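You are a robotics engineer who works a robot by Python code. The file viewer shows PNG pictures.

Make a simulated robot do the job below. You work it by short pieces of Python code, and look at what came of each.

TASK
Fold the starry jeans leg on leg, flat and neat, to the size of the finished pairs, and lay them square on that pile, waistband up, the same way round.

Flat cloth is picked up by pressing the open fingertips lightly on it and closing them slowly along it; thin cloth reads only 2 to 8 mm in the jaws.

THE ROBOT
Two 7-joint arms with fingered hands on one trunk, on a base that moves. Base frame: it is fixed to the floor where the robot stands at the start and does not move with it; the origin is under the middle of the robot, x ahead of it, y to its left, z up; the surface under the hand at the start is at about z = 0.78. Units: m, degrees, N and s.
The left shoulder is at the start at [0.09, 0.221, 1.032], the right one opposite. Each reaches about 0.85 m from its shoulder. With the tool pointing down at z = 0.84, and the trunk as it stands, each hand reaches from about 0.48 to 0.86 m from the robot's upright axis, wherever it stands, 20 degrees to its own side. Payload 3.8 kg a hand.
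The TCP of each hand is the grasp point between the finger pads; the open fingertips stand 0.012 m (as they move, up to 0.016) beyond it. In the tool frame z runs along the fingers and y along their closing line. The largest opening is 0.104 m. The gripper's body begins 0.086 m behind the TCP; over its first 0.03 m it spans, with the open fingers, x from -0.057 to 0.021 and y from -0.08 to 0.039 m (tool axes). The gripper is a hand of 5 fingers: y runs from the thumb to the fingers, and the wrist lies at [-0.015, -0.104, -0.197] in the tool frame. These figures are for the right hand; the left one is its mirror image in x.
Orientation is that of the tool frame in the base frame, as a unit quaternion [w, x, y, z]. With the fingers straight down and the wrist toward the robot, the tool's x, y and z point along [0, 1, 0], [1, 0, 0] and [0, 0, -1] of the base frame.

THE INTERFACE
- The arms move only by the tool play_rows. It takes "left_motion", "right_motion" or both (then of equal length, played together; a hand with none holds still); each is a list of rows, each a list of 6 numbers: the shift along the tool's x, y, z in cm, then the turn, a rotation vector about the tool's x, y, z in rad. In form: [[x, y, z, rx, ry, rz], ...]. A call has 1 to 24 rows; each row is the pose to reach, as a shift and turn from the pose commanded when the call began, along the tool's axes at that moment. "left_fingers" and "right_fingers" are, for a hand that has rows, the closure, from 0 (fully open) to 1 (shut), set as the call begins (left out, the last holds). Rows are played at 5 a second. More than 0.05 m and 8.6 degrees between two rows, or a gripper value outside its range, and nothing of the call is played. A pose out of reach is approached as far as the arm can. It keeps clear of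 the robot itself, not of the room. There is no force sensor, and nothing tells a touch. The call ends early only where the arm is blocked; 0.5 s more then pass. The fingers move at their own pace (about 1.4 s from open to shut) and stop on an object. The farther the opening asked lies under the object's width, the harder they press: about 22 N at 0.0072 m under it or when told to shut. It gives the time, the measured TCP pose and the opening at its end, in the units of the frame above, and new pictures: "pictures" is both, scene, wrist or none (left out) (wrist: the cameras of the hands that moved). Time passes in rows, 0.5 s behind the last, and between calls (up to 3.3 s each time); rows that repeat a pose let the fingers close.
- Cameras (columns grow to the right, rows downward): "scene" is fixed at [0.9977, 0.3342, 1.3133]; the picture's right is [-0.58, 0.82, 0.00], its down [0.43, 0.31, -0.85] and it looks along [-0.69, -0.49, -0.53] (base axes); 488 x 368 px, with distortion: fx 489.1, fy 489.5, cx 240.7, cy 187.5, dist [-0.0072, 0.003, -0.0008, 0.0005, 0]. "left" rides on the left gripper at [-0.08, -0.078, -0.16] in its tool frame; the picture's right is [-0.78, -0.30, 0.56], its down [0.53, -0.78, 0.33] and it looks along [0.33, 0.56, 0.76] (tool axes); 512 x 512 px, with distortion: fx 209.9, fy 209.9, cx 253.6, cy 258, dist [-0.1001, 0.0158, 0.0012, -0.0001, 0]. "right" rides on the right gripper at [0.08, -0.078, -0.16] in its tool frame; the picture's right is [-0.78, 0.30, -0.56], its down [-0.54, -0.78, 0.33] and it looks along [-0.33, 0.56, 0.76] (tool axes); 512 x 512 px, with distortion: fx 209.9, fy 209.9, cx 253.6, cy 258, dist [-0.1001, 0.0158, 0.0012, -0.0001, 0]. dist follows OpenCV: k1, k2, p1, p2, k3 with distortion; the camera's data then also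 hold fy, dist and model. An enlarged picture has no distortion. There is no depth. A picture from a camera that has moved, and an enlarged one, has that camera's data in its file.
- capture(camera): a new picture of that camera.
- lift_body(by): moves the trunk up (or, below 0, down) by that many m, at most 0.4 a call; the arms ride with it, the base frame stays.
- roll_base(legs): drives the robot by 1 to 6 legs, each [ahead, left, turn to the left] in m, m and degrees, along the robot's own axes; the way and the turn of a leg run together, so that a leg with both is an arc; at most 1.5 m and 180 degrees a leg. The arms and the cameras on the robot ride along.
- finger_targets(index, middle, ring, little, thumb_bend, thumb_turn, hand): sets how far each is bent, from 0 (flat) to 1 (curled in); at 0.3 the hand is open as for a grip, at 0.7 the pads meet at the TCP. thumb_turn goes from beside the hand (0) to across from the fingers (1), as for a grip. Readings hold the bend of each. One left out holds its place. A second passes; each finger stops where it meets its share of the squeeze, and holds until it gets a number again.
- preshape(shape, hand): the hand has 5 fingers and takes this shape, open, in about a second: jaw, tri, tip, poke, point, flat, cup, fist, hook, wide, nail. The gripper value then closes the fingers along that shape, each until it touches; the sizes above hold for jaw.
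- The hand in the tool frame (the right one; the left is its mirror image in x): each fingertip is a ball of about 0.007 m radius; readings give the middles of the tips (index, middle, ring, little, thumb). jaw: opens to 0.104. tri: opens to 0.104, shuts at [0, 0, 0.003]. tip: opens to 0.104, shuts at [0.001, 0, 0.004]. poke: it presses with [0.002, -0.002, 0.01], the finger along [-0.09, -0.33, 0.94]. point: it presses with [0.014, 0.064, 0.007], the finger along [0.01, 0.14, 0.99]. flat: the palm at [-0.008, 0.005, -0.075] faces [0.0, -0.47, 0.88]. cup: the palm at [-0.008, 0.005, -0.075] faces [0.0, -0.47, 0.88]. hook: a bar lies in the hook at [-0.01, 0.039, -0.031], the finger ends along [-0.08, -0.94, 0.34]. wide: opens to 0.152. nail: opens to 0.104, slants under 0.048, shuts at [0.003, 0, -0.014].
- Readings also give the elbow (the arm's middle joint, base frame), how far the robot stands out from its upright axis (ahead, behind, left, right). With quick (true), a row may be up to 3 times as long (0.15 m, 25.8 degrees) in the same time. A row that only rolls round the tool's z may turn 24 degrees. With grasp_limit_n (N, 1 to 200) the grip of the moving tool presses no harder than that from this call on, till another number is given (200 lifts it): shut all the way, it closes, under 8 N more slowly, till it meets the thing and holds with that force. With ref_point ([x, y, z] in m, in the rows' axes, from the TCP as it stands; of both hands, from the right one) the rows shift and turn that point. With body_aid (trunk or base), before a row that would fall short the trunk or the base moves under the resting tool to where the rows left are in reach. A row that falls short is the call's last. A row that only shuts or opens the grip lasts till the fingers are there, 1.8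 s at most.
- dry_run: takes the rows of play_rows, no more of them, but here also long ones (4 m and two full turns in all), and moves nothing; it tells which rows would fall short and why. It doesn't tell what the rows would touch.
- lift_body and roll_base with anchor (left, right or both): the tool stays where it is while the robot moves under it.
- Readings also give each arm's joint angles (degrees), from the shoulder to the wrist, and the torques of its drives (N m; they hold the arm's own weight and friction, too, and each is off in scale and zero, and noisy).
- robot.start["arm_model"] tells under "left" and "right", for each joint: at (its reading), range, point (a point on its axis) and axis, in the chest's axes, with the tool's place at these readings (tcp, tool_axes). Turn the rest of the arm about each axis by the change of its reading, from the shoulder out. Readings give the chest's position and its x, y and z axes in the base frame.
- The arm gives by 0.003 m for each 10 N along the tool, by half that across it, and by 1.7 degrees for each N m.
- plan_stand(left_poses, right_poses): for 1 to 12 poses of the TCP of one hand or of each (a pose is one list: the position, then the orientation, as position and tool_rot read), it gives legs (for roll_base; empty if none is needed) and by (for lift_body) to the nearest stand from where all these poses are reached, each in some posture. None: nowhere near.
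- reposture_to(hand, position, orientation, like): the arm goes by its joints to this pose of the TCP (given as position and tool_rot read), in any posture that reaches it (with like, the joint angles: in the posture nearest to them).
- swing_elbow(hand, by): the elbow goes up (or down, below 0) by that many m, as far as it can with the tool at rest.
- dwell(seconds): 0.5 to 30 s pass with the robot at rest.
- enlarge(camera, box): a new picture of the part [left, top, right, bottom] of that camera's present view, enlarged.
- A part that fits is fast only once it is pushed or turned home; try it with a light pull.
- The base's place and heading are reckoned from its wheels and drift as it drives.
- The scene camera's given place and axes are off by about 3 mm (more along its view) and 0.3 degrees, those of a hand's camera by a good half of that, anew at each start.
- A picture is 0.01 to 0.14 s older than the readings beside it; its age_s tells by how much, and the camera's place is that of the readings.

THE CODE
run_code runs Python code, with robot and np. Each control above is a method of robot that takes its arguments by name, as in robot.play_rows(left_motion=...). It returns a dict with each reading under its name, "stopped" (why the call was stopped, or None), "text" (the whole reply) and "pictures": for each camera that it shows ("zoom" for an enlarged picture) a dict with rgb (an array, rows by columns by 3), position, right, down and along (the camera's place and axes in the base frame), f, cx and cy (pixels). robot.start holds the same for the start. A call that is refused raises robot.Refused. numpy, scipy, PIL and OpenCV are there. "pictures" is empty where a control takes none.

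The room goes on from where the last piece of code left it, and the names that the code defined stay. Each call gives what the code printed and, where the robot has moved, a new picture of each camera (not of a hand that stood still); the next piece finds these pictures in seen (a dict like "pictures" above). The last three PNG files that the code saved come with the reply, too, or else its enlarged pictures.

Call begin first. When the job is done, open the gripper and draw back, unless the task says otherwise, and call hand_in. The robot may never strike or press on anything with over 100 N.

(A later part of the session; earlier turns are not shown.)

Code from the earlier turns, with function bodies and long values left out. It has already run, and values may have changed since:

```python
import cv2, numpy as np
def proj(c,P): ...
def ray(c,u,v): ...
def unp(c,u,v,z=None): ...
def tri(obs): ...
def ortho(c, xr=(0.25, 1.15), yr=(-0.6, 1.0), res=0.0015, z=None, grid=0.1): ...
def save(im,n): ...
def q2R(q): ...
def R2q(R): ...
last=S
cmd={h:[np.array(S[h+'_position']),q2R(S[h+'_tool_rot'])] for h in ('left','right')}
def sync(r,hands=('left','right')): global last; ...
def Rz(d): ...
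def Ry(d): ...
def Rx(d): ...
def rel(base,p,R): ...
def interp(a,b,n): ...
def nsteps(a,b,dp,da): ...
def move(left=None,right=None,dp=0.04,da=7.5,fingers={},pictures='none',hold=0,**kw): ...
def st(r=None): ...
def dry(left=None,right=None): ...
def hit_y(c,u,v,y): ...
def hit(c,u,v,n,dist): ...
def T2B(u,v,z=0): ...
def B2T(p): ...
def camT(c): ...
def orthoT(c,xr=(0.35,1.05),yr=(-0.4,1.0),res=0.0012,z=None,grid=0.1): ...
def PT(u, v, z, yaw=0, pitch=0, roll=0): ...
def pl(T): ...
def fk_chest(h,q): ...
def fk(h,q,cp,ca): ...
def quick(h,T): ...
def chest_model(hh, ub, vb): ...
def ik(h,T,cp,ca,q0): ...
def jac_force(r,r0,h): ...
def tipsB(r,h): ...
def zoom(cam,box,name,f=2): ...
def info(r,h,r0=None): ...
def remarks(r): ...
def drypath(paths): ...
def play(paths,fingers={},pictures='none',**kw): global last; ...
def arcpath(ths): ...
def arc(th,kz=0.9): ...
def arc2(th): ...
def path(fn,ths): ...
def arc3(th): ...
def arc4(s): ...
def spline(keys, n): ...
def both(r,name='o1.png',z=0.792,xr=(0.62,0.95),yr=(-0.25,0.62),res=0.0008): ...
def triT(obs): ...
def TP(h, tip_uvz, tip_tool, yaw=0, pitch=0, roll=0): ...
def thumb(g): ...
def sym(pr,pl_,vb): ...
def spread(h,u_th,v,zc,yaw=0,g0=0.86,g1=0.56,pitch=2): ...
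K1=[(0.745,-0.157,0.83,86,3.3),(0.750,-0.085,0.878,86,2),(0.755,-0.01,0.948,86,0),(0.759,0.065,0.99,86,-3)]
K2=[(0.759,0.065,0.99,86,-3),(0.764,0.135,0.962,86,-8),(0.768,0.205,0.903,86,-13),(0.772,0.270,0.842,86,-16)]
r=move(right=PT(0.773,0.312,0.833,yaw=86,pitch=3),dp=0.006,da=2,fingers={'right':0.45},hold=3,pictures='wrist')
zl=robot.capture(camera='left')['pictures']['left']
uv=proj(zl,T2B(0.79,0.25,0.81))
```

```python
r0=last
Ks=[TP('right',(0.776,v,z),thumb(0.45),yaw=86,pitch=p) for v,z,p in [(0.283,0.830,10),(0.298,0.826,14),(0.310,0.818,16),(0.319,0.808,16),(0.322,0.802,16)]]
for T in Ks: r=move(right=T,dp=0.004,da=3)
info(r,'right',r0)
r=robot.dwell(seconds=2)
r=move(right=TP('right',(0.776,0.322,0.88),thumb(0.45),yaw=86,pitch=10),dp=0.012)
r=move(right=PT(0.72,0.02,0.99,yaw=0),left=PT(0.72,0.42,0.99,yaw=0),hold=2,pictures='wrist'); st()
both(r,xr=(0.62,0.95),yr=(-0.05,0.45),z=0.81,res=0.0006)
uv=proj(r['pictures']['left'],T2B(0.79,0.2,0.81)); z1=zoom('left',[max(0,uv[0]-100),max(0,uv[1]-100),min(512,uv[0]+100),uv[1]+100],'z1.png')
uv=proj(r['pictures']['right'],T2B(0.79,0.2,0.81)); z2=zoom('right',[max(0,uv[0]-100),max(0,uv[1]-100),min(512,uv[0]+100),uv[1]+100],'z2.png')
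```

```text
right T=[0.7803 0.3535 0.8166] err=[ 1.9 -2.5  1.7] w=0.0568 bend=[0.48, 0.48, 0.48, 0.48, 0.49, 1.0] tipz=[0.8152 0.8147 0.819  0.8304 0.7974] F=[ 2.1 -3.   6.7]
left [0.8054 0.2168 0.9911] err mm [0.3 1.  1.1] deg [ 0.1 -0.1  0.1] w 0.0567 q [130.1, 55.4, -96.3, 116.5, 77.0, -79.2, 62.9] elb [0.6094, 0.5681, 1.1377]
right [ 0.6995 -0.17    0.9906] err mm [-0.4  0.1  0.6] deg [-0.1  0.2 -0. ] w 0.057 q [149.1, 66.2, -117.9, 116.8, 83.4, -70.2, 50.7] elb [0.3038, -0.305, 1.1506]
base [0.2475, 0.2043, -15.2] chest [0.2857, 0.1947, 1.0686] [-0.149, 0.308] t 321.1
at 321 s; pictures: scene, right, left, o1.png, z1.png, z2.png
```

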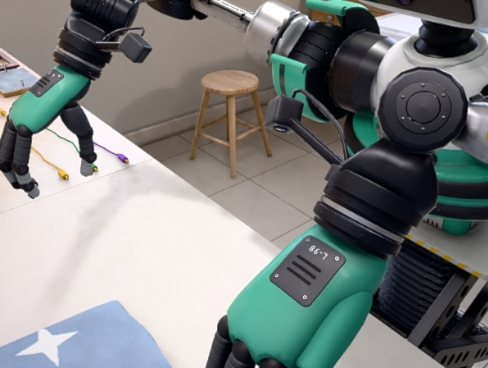

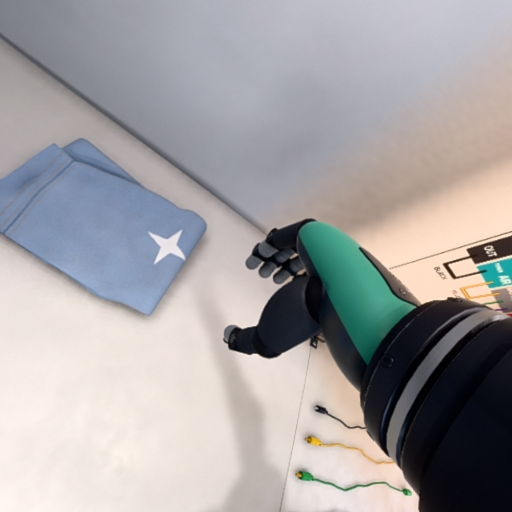

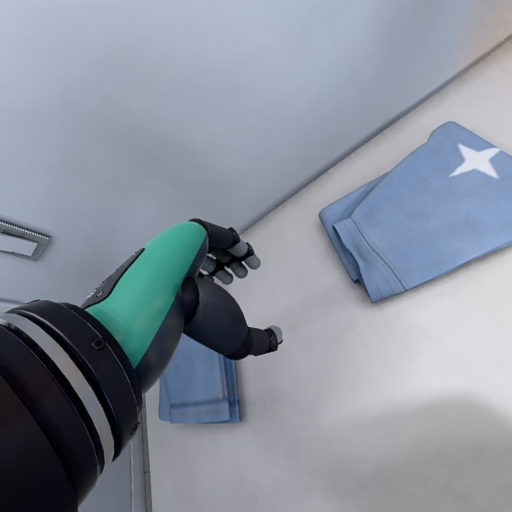

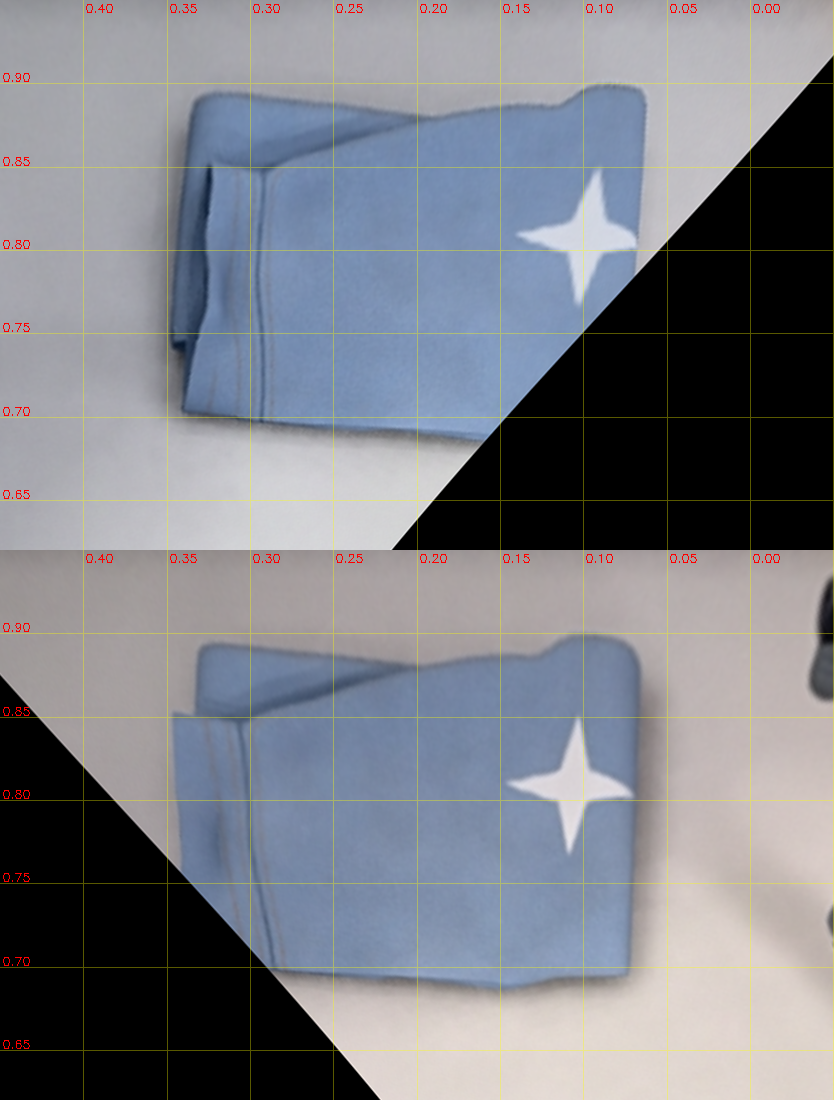

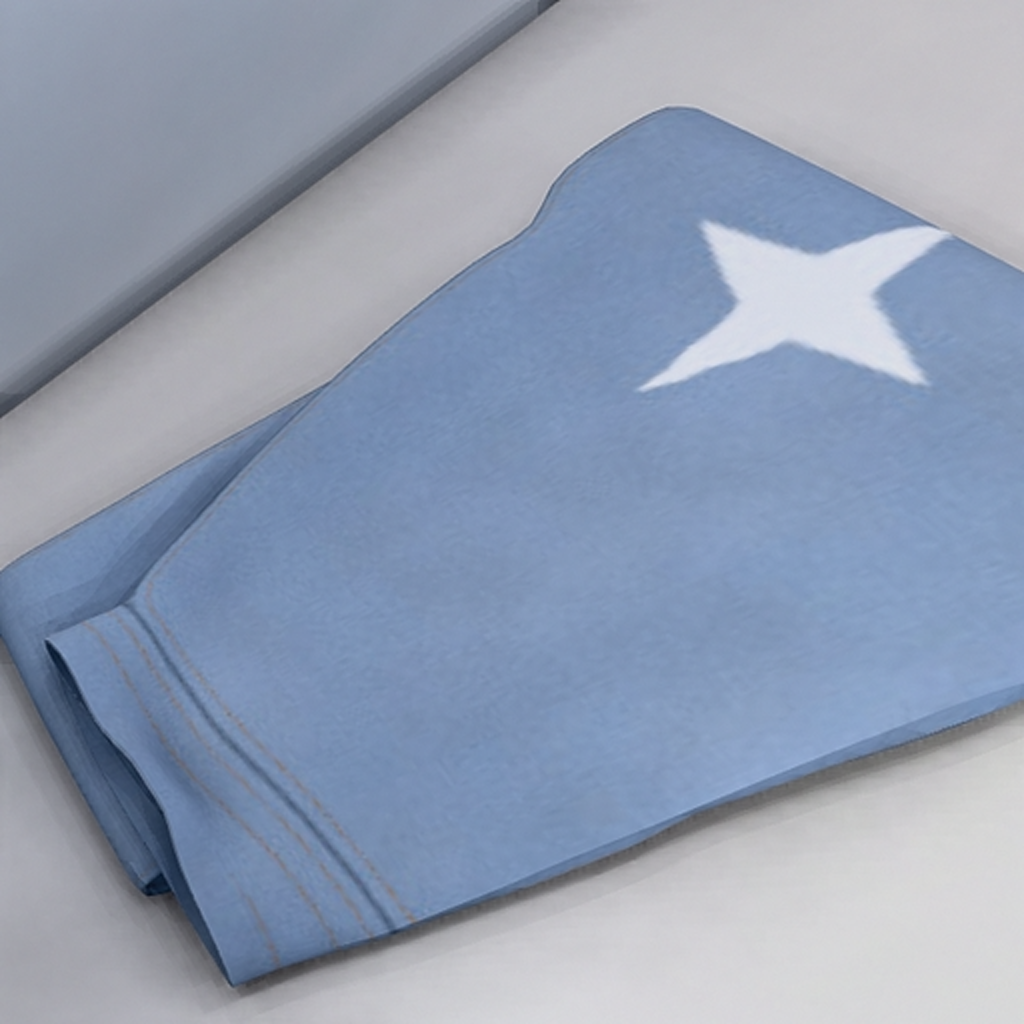

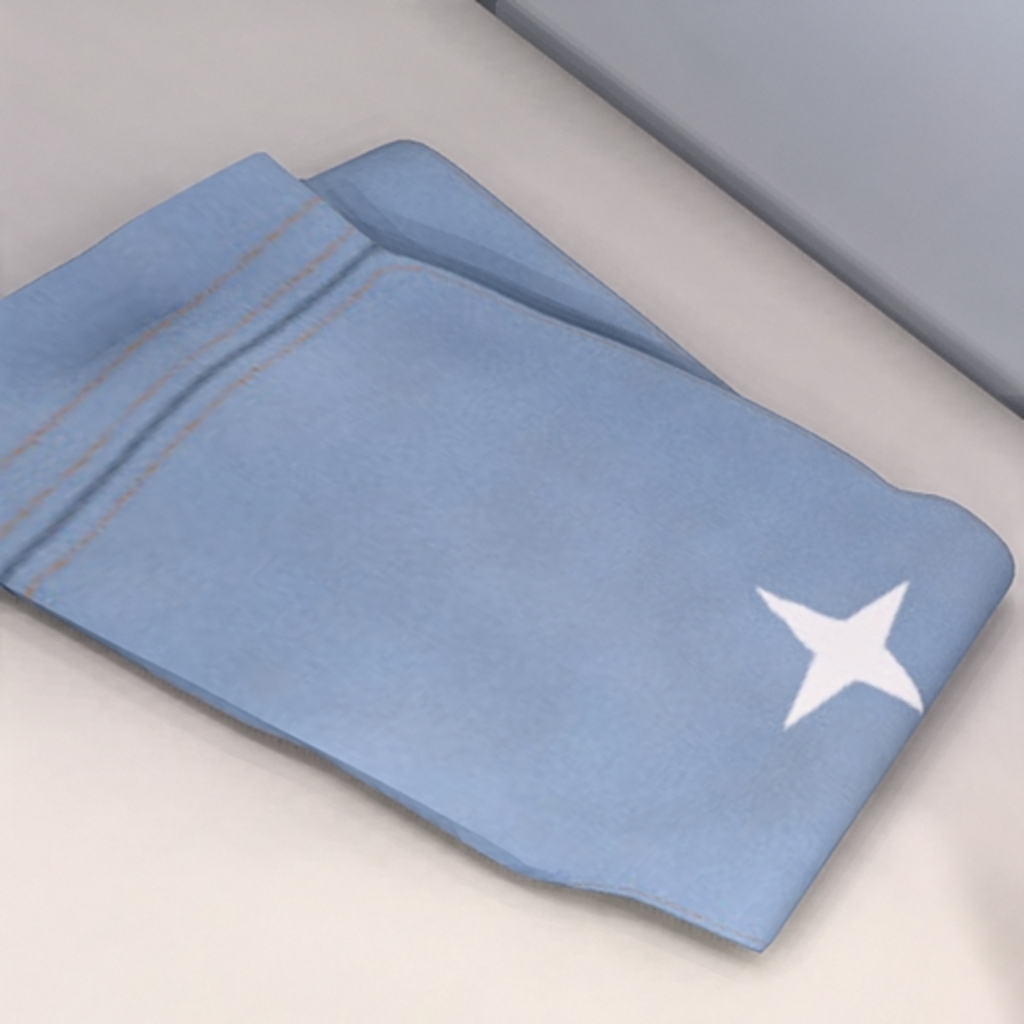

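```python
for k,(a,b) in {'star tip':((639,390),(757,587)),'star far':((703,221),(907,581)),'star near':((929,385),(785,729)),'wb corner':((46,640),(262,153)),'band seam':((132,598),(380,247)),'notch':((532,226),(895,487))}.items():
    print(k,triT([(z1,a[0]/2,a[1]/2),(z2,b[0]/2,b[1]/2)]))
```

```text
star tip (array([0.8064, 0.1444, 0.8173]), array([0.0007, 0.0007]))
star far (array([0.8402, 0.1021, 0.825 ]), array([0.0005, 0.0005]))
star near (array([0.764 , 0.1074, 0.8159]), array([0.001, 0.001]))
wb corner (array([0.8346, 0.3253, 0.8374]), array([0.0004, 0.0004]))
band seam (array([0.8339, 0.2925, 0.8303]), array([0.0003, 0.0003]))
notch (array([0.8729, 0.1269, 0.8284]), array([0.0006, 0.0006]))
at 321 s; pictures: none, as the robot has not moved
```

```python
r=move(left=PT(0.70,0.55,0.99,yaw=-10),right=PT(0.68,0.06,0.99,yaw=0,pitch=20))
r=robot.preshape(shape='flat',hand='right'); last=r; print(remarks(r)); print(np.array(r['right_fingertips'])*1000, r['right_bend'])
ft=np.array(r['right_fingertips']); n=np.array([0,-0.47,0.88]); print((ft-np.array([-0.008,0.005,-0.075]))@n)
z=zoom('scene',[0,0,300,300],'z1.png')
```

```text
[]
[[ 10.8  94.3 -21.6]
 [ -9.2 100.1 -14.3]
 [-32.1  93.9 -20. ]
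 [-53.8  71.  -30.9]
 [ 46.2  53.4 -44. ]] [0.03, 0.05, 0.03, 0.08, 0.33, 0.14]
[0.005021 0.008719 0.006617 0.007788 0.004532]
at 323 s; pictures: scene, right, left, z1.png
```

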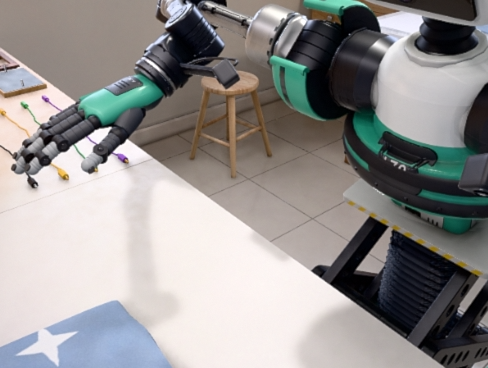

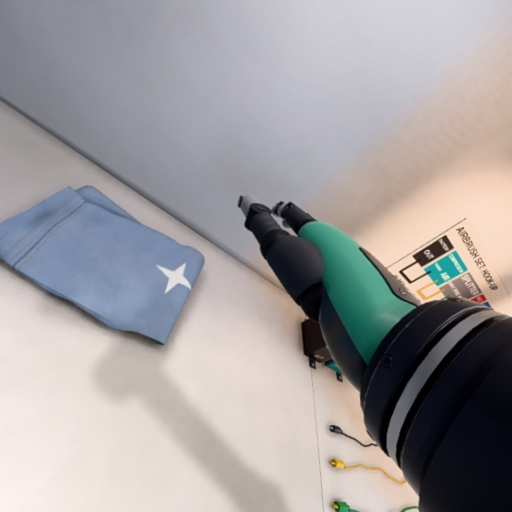

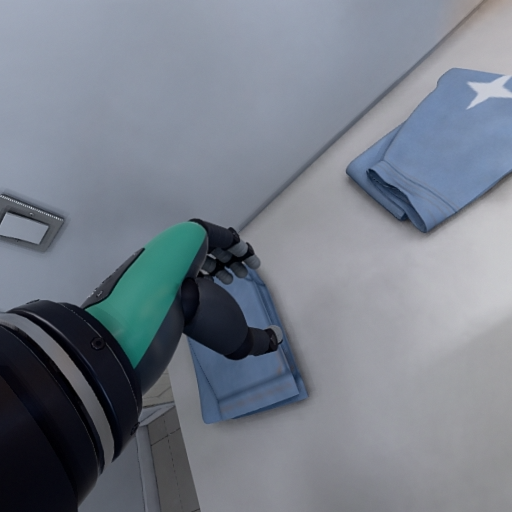

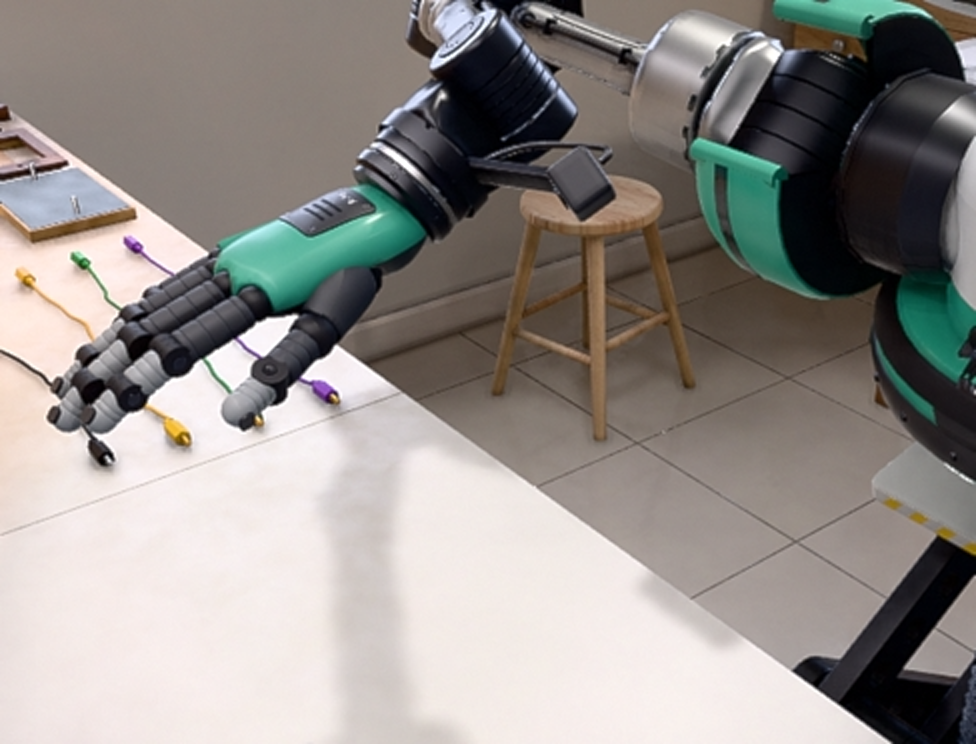

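```python
MID={'right':np.array([-0.0092,0.1001,-0.0143]),'left':np.array([0.0092,0.1001,-0.0143])}
def pat(h,u,v,ztop,zmin,yaw=0,pitch=26,Fmax=15,verbose=True,up=0.03):
    P=lambda z: TP(h,(u,v,z+0.007),MID[h],yaw=yaw,pitch=pitch)
    move(**{h:P(ztop+up)},dp=0.03)
    r0=move(**{h:P(ztop)},dp=0.012); z=ztop
    z=max(zmin+0.012,ztop-0.03); r=move(**{h:P(z)},dp=0.006)
    while z>zmin:
        z-=0.004; r=move(**{h:P(z)},dp=0.004)
        F=jac_force(r,r0,h)
        if F[2]>Fmax: break
    if verbose: print('pat',u,v,'z',round(z,3),'F',F.round(1),'tips',(tipsB(r,h)[:,2]-0.007).round(3),r[h+'_bend'])
    robot.dwell(seconds=0.5)
    return move(**{h:P(ztop+up)},dp=0.012)
drypath({'right':[TP('right',(0.885,0.09,z),MID['right'],pitch=26) for z in (0.9,0.79)]+[TP('right',(0.74,0.09,z),MID['right'],pitch=26) for z in (0.87,0.79)]})
r=pat('right',0.882,0.092,0.84,0.780)
zl=robot.capture(camera='left')['pictures']['left']
uv=proj(zl,T2B(0.79,0.2,0.81)); z1=zoom('left',[max(0,uv[0]-90),max(0,uv[1]-90),min(512,uv[0]+90),uv[1]+90],'z1.png')
```

```text
['right hand would fall short: row 3 (row 3: joint 4 at its end (1 is at the shoulder); short by 0.004 m and 0.0 degrees; another posture of the arm reaches the last pose; with body_aid the robot looks for a place from which the rows are in reach)']
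pat 0.882 0.092 z 0.778 F [ 2.8  1.2 10.5] tips [0.795 0.793 0.793 0.796 0.798] [0.0, 0.0, 0.0, 0.0, 0.7, 0.0]
at 336 s; pictures: scene, right, z1.png
```

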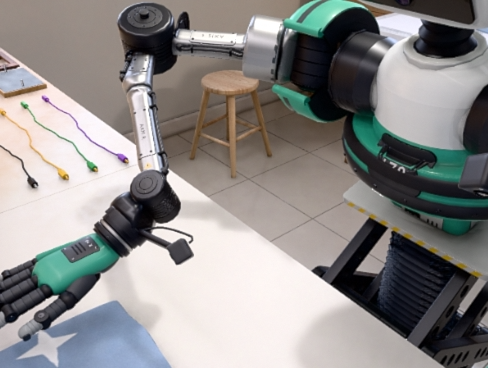

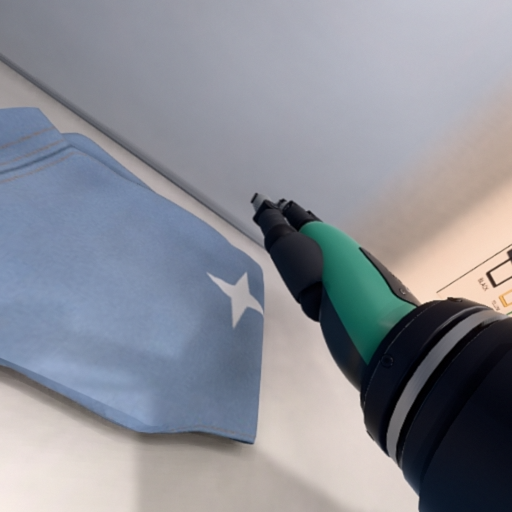

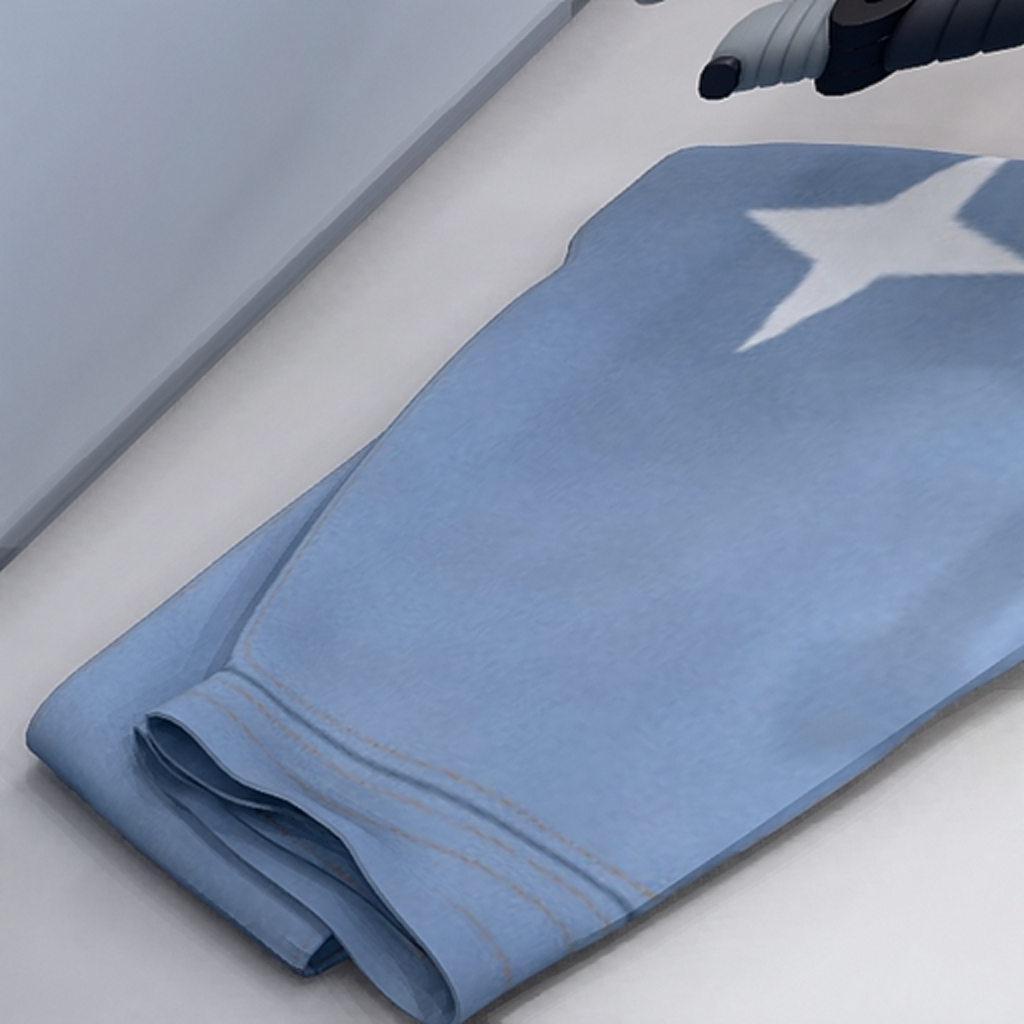

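```python
for u,v,zt,zm,yw in [(0.835,0.092,0.83,0.780,0),(0.785,0.094,0.83,0.780,0),(0.875,0.16,0.835,0.784,0),(0.865,0.235,0.835,0.784,0),(0.88,0.318,0.835,0.780,0),(0.835,0.320,0.845,0.784,0),(0.785,0.324,0.84,0.784,0)]:
    try:
        r=pat('right',u,v,zt,zm,yaw=yw,up=0.02)
    except RuntimeError as e:
        print('skip',u,v); break
r=move(right=PT(0.72,0.02,0.99,yaw=0),left=PT(0.72,0.44,0.99,yaw=0),hold=2,pictures='wrist'); st()
both(r,xr=(0.62,0.95),yr=(-0.05,0.45),z=0.81,res=0.0006)
uv=proj(r['pictures']['left'],T2B(0.79,0.2,0.81)); z1=zoom('left',[max(0,uv[0]-100),max(0,uv[1]-100),min(512,uv[0]+100),uv[1]+100],'z1.png')
uv=proj(r['pictures']['right'],T2B(0.79,0.2,0.81)); z2=zoom('right',[max(0,uv[0]-100),max(0,uv[1]-100),min(512,uv[0]+100),uv[1]+100],'z2.png')
```

```text
pat 0.835 0.092 z 0.78 F [2.9 2.3 8.6] tips [0.793 0.791 0.794 0.796 0.796] [0.0, 0.0, 0.0, 0.0, 0.7, 0.0]
pat 0.785 0.094 z 0.78 F [4.3 2.1 3.5] tips [0.789 0.789 0.789 0.791 0.791] [0.0, 0.0, 0.0, 0.0, 0.33, 0.0]
pat 0.875 0.16 z 0.781 F [ 2.8  1.3 10.3] tips [0.795 0.796 0.795 0.794 0.797] [0.0, 0.0, 0.0, 0.0, 0.72, 0.0]
pat 0.865 0.235 z 0.781 F [ 2.7  1.5 11.6] tips [0.795 0.796 0.795 0.797 0.797] [0.0, 0.0, 0.0, 0.0, 0.7, 0.0]
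pat 0.88 0.318 z 0.777 F [ 3.9  1.6 10.6] tips [0.789 0.789 0.791 0.795 0.791] [0.0, 0.0, 0.0, 0.0, 0.7, 0.0]
pat 0.835 0.32 z 0.783 F [ 3.5 -0.   9. ] tips [0.793 0.794 0.795 0.795 0.794] [0.01, 0.0, 0.0, 0.0, 0.7, 0.0]
pat 0.785 0.324 z 0.782 F [ 3.9 -0.2 10.5] tips [0.794 0.795 0.796 0.795 0.794] [0.01, 0.0, 0.0, 0.0, 0.7, 0.0]
left [0.8114 0.2347 0.9904] err mm [ 1.  -0.4  0.4] deg [ 0.   0.2 -0.1] w 0.0567 q [126.7, 58.5, -94.5, 116.6, 76.0, -78.8, 59.9] elb [0.6006, 0.5803, 1.1324]
right [ 0.699  -0.1703  0.9869] err mm [-0.9 -0.2 -3.1] deg [-0.2  0.1 -0.3] w 0.096 q [119.2, 68.5, -86.6, 117.0, 75.1, -79.1, 49.7] elb [0.3168, -0.3117, 1.1041]
base [0.2475, 0.2043, -15.2] chest [0.2846, 0.1942, 1.0756] [-0.149, 0.308] t 407.2
at 407 s; pictures: scene, right, left, o1.png, z1.png, z2.png
```

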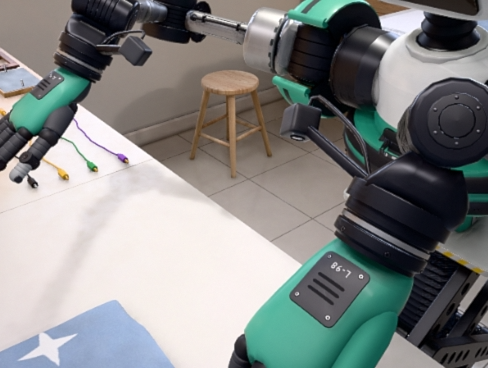

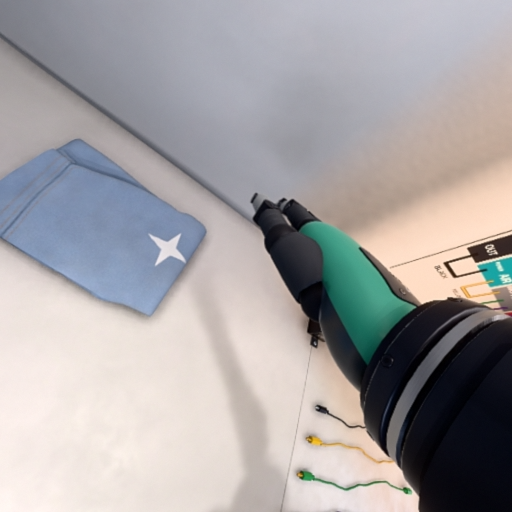

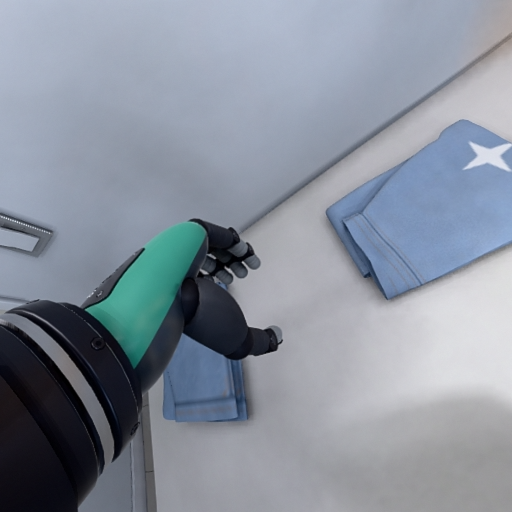

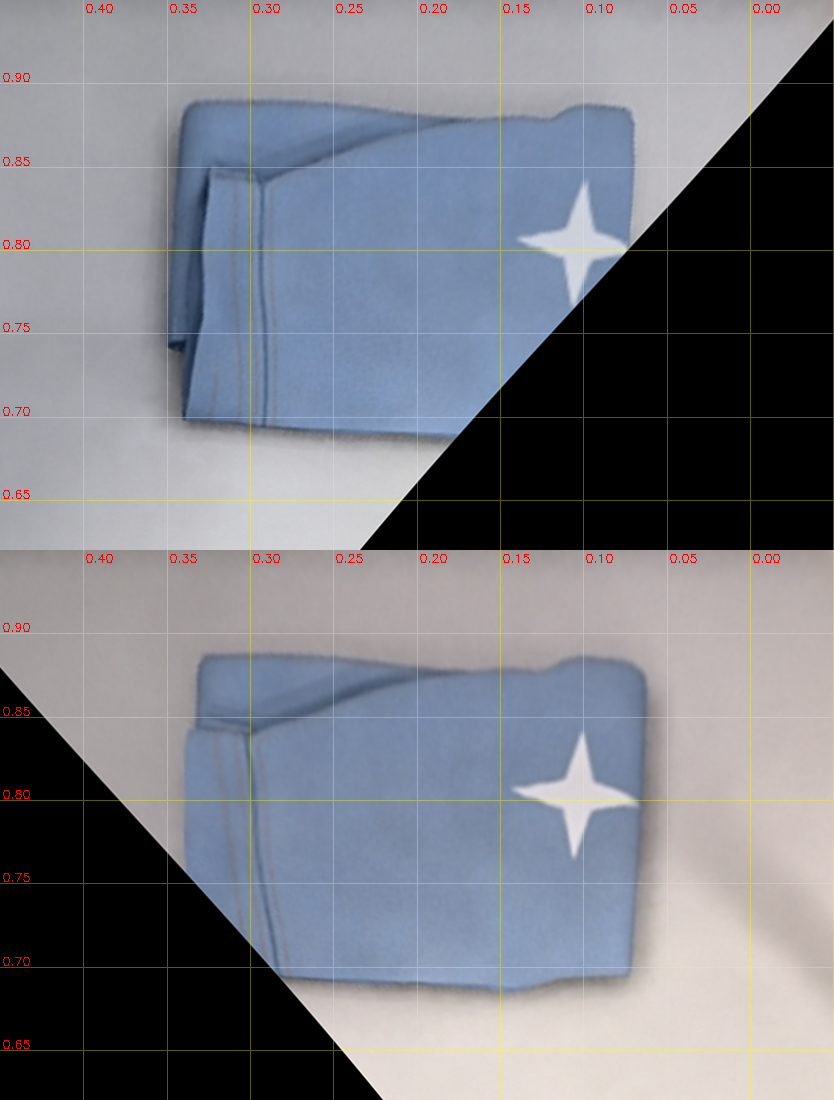

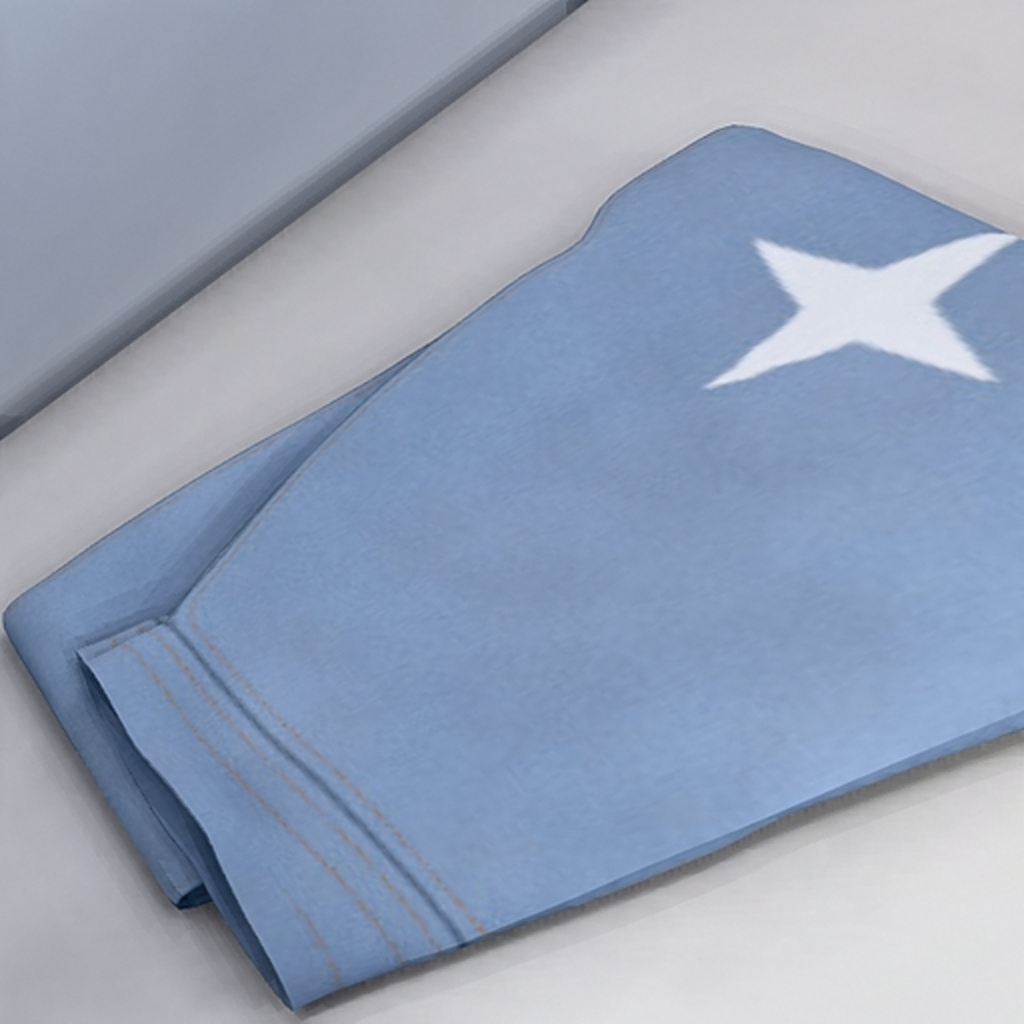

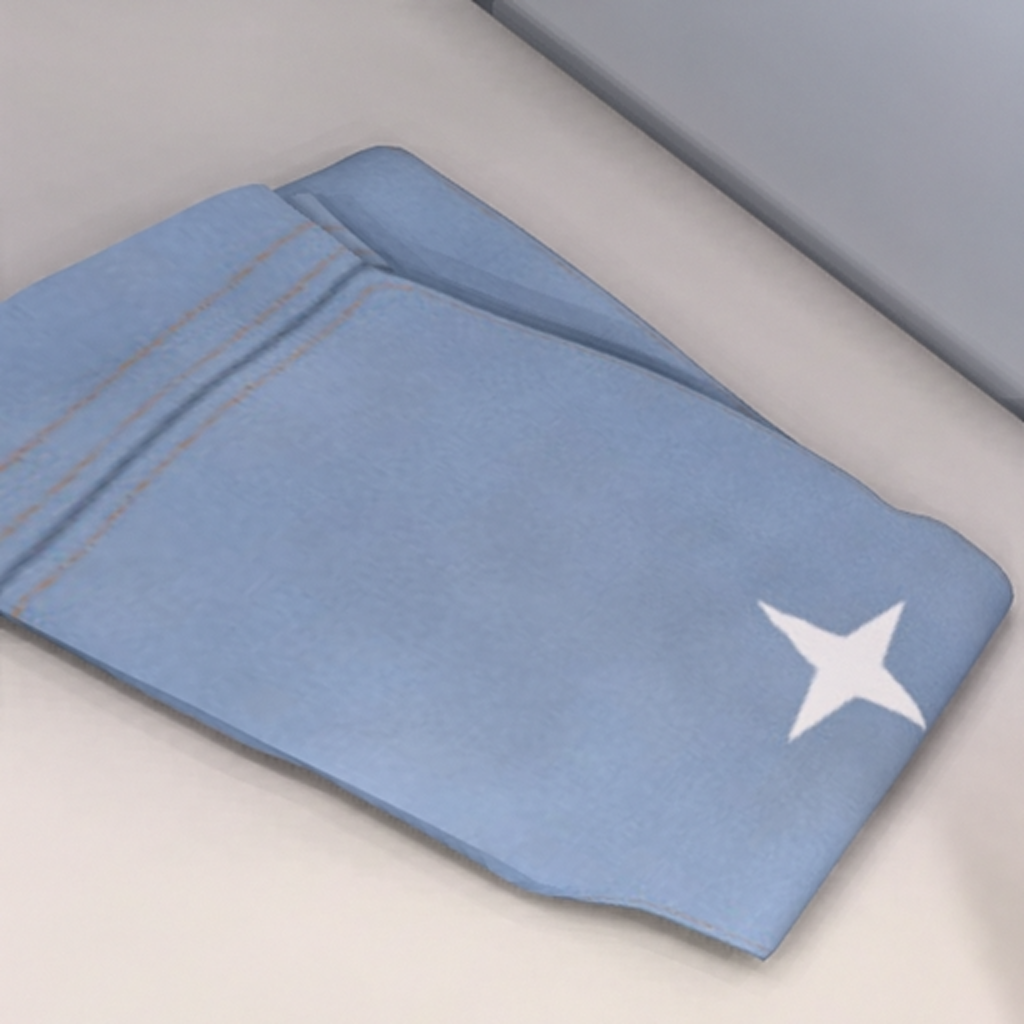

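```python
r=robot.preshape(shape='jaw',hand='right'); last=r
K=[(0.80,0.217,0.802,-92,0),(0.775,0.22,0.802,-77,0)]
Kall=[(0.80,0.217,0.802,-92,0),(0.75,0.222,0.802,-62,0),(0.70,0.227,0.802,-31,0),(0.645,0.232,0.802,0,0)]
drypath({'left':interp(cmd['left'],PT(0.80,0.217,0.88,yaw=-92),6)+spline(Kall,12)})
r=move(right=PT(0.66,-0.10,0.99,yaw=0),left=PT(0.79,0.25,0.93,yaw=-85),fingers={'left':0.05,'right':0.6})
r=move(left=PT(0.80,0.217,0.84,yaw=-92),dp=0.02,hold=1); r0=r; sync(r,['left'])
for z in (0.812,0.806,0.802):
    r=move(left=PT(0.80,0.217,z,yaw=-92),dp=0.006,hold=1); info(r,'left',r0)
r=play({'left':spline(K,10)},pictures='wrist'); info(r,'left',r0)
zr=robot.capture(camera='right')['pictures']['right']
uv=proj(zr,T2B(0.77,0.2,0.81)); z2=zoom('right',[max(0,uv[0]-90),max(0,uv[1]-90),min(512,uv[0]+90),uv[1]+90],'z2.png')
```

```text
['every row is in reach']
left T=[0.7998 0.2159 0.8128] err=[-0.2 -1.1  0.8] w=0.0954 bend=[0.33, 0.32, 0.32, 0.34, 0.35, 0.98] tipz=[0.8025 0.8017 0.8047 0.8232 0.8038] F=[0.3 1.1 0.5]
left T=[0.8012 0.2163 0.8084] err=[ 1.2 -0.7  2.4] w=0.0954 bend=[0.32, 0.32, 0.32, 0.34, 0.35, 0.98] tipz=[0.7978 0.7974 0.8004 0.819  0.7993] F=[-1.6  3.3  5. ]
left T=[0.8018 0.2155 0.8071] err=[ 1.8 -1.5  5.1] w=0.0927 bend=[0.31, 0.32, 0.32, 0.34, 0.38, 0.98] tipz=[0.7973 0.7963 0.7993 0.8179 0.7979] F=[-0.3  2.   6.5]
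left T=[0.7778 0.217  0.8078] err=[ 2.8 -3.   5.8] w=0.0901 bend=[0.33, 0.32, 0.32, 0.34, 0.39, 0.98] tipz=[0.7976 0.799  0.8026 0.8186 0.7986] F=[0.1 2.3 6.7]
at 418 s; pictures: scene, right, left, z2.png
```

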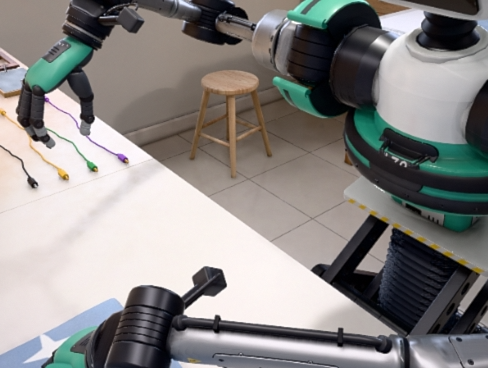

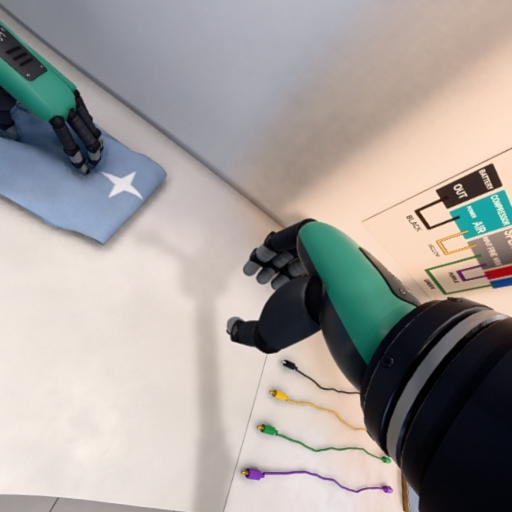

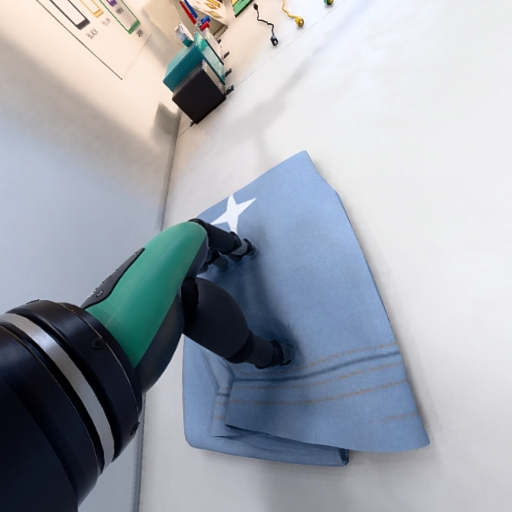

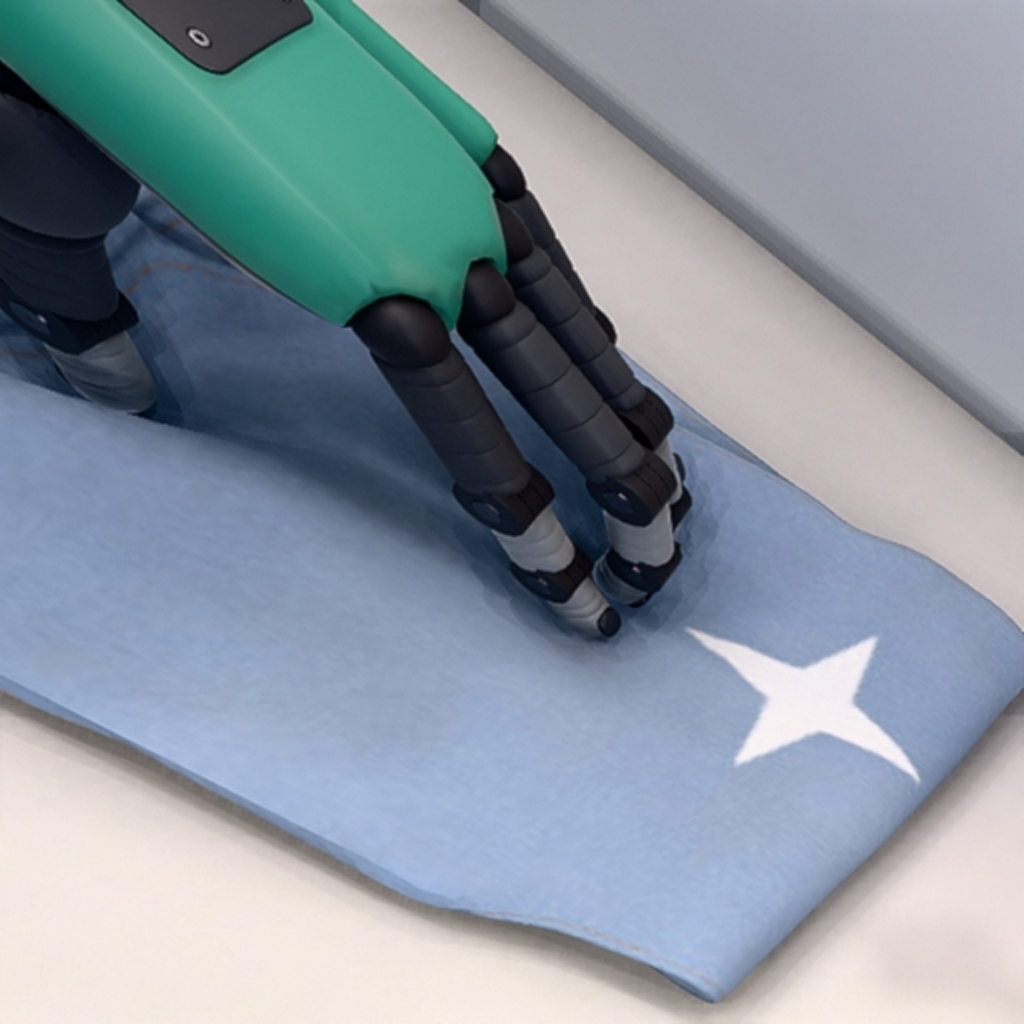

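```python
save(np.vstack([orthoT(c,xr=(0.60,0.95),yr=(-0.05,0.45),res=0.0006,z=0.805,grid=0.05) for c in (seen['left'],zr)]),'o1.png')
z1=zoom('left',[170,300,450,500],'z1.png')
```

```text
at 420 s; pictures: o1.png, z1.png
```

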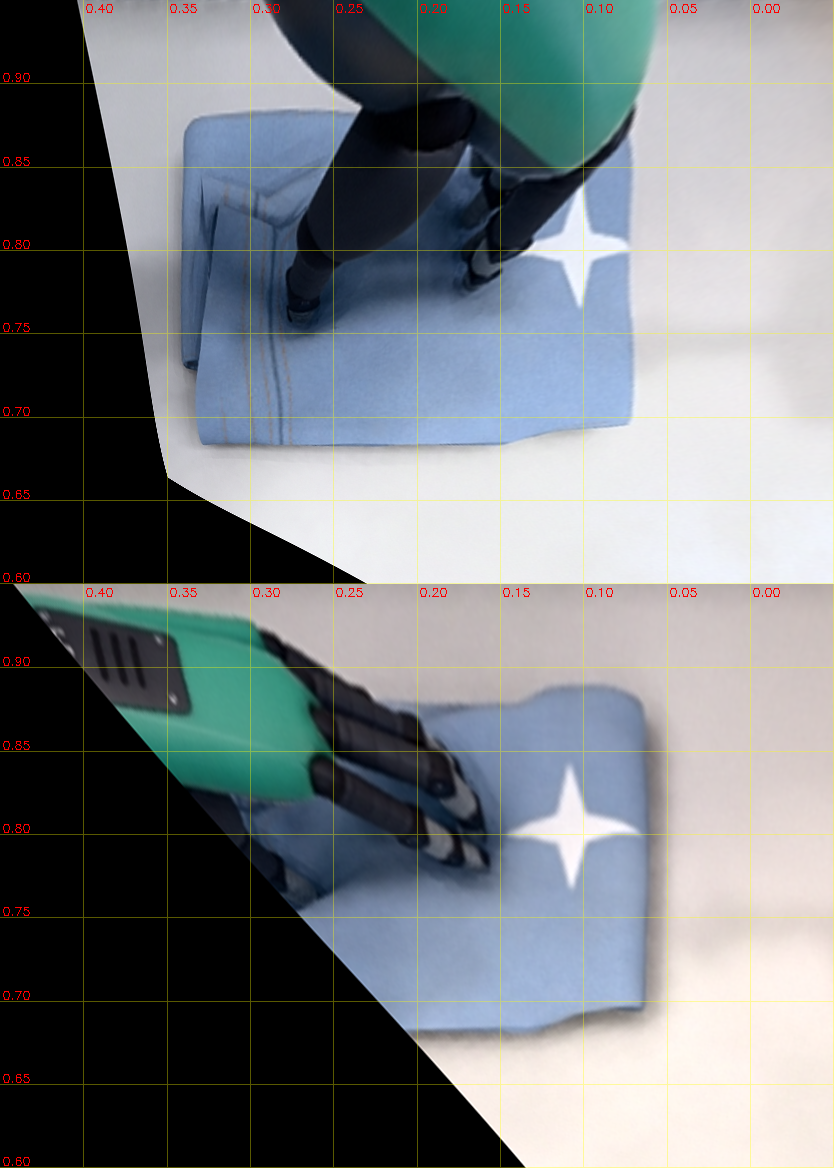

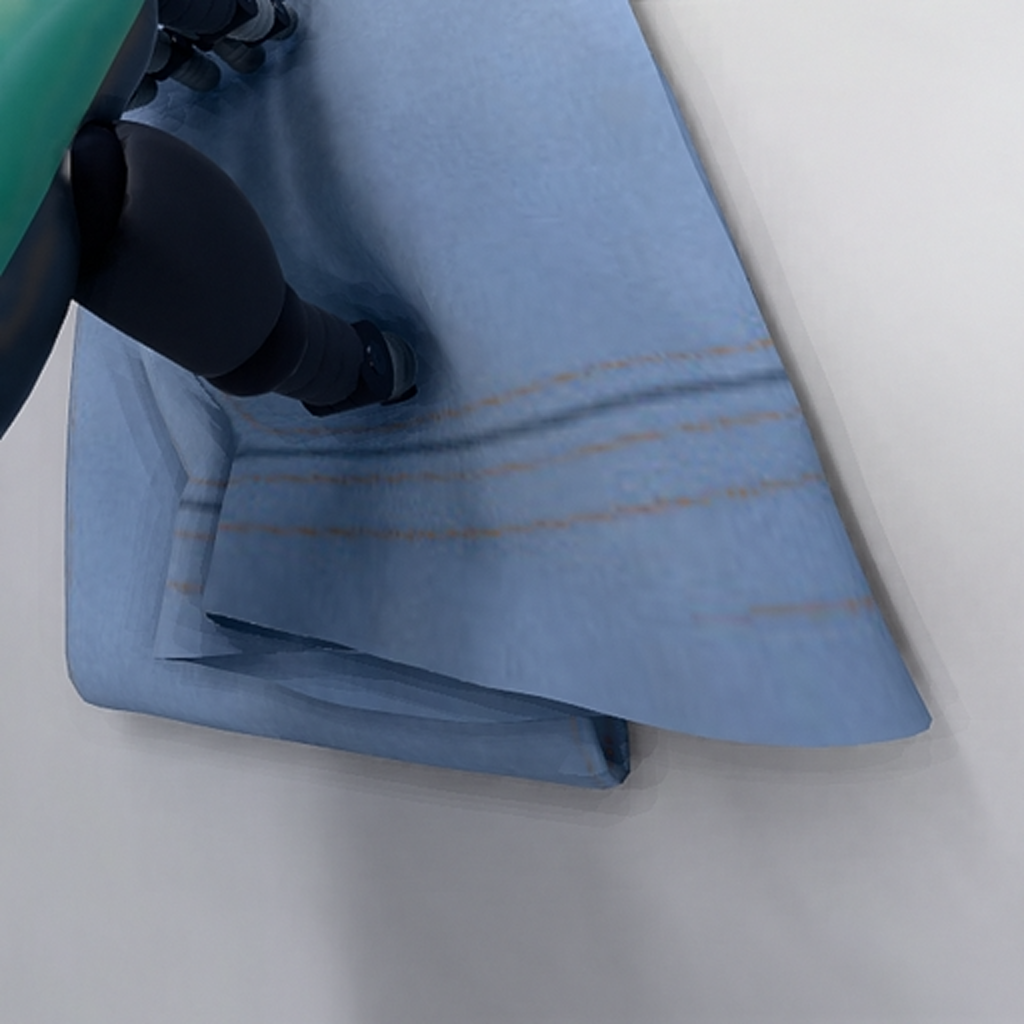

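```python
r=play({'left':spline([(0.775,0.22,0.802,-77,0),(0.80,0.217,0.802,-92,0)],10)}); info(r,'left',r0)
r=move(left=PT(0.80,0.217,0.86,yaw=-92),dp=0.01)
r=move(right=PT(0.72,0.02,0.99,yaw=0),left=PT(0.72,0.44,0.99,yaw=0),hold=2,pictures='wrist')
both(r,xr=(0.62,0.95),yr=(-0.05,0.45),z=0.81,res=0.0006)
uv=proj(r['pictures']['left'],T2B(0.79,0.2,0.81)); z1=zoom('left',[max(0,uv[0]-100),max(0,uv[1]-100),min(512,uv[0]+100),uv[1]+100],'z1.png')
```

```text
left T=[0.8008 0.2157 0.8057] err=[ 0.8 -1.3  3.7] w=0.0913 bend=[0.29, 0.32, 0.32, 0.34, 0.38, 0.97] tipz=[0.7976 0.7959 0.8001 0.8165 0.7966] F=[-3.4  2.6  5.9]
at 430 s; pictures: scene, right, left, o1.png, z1.png
```

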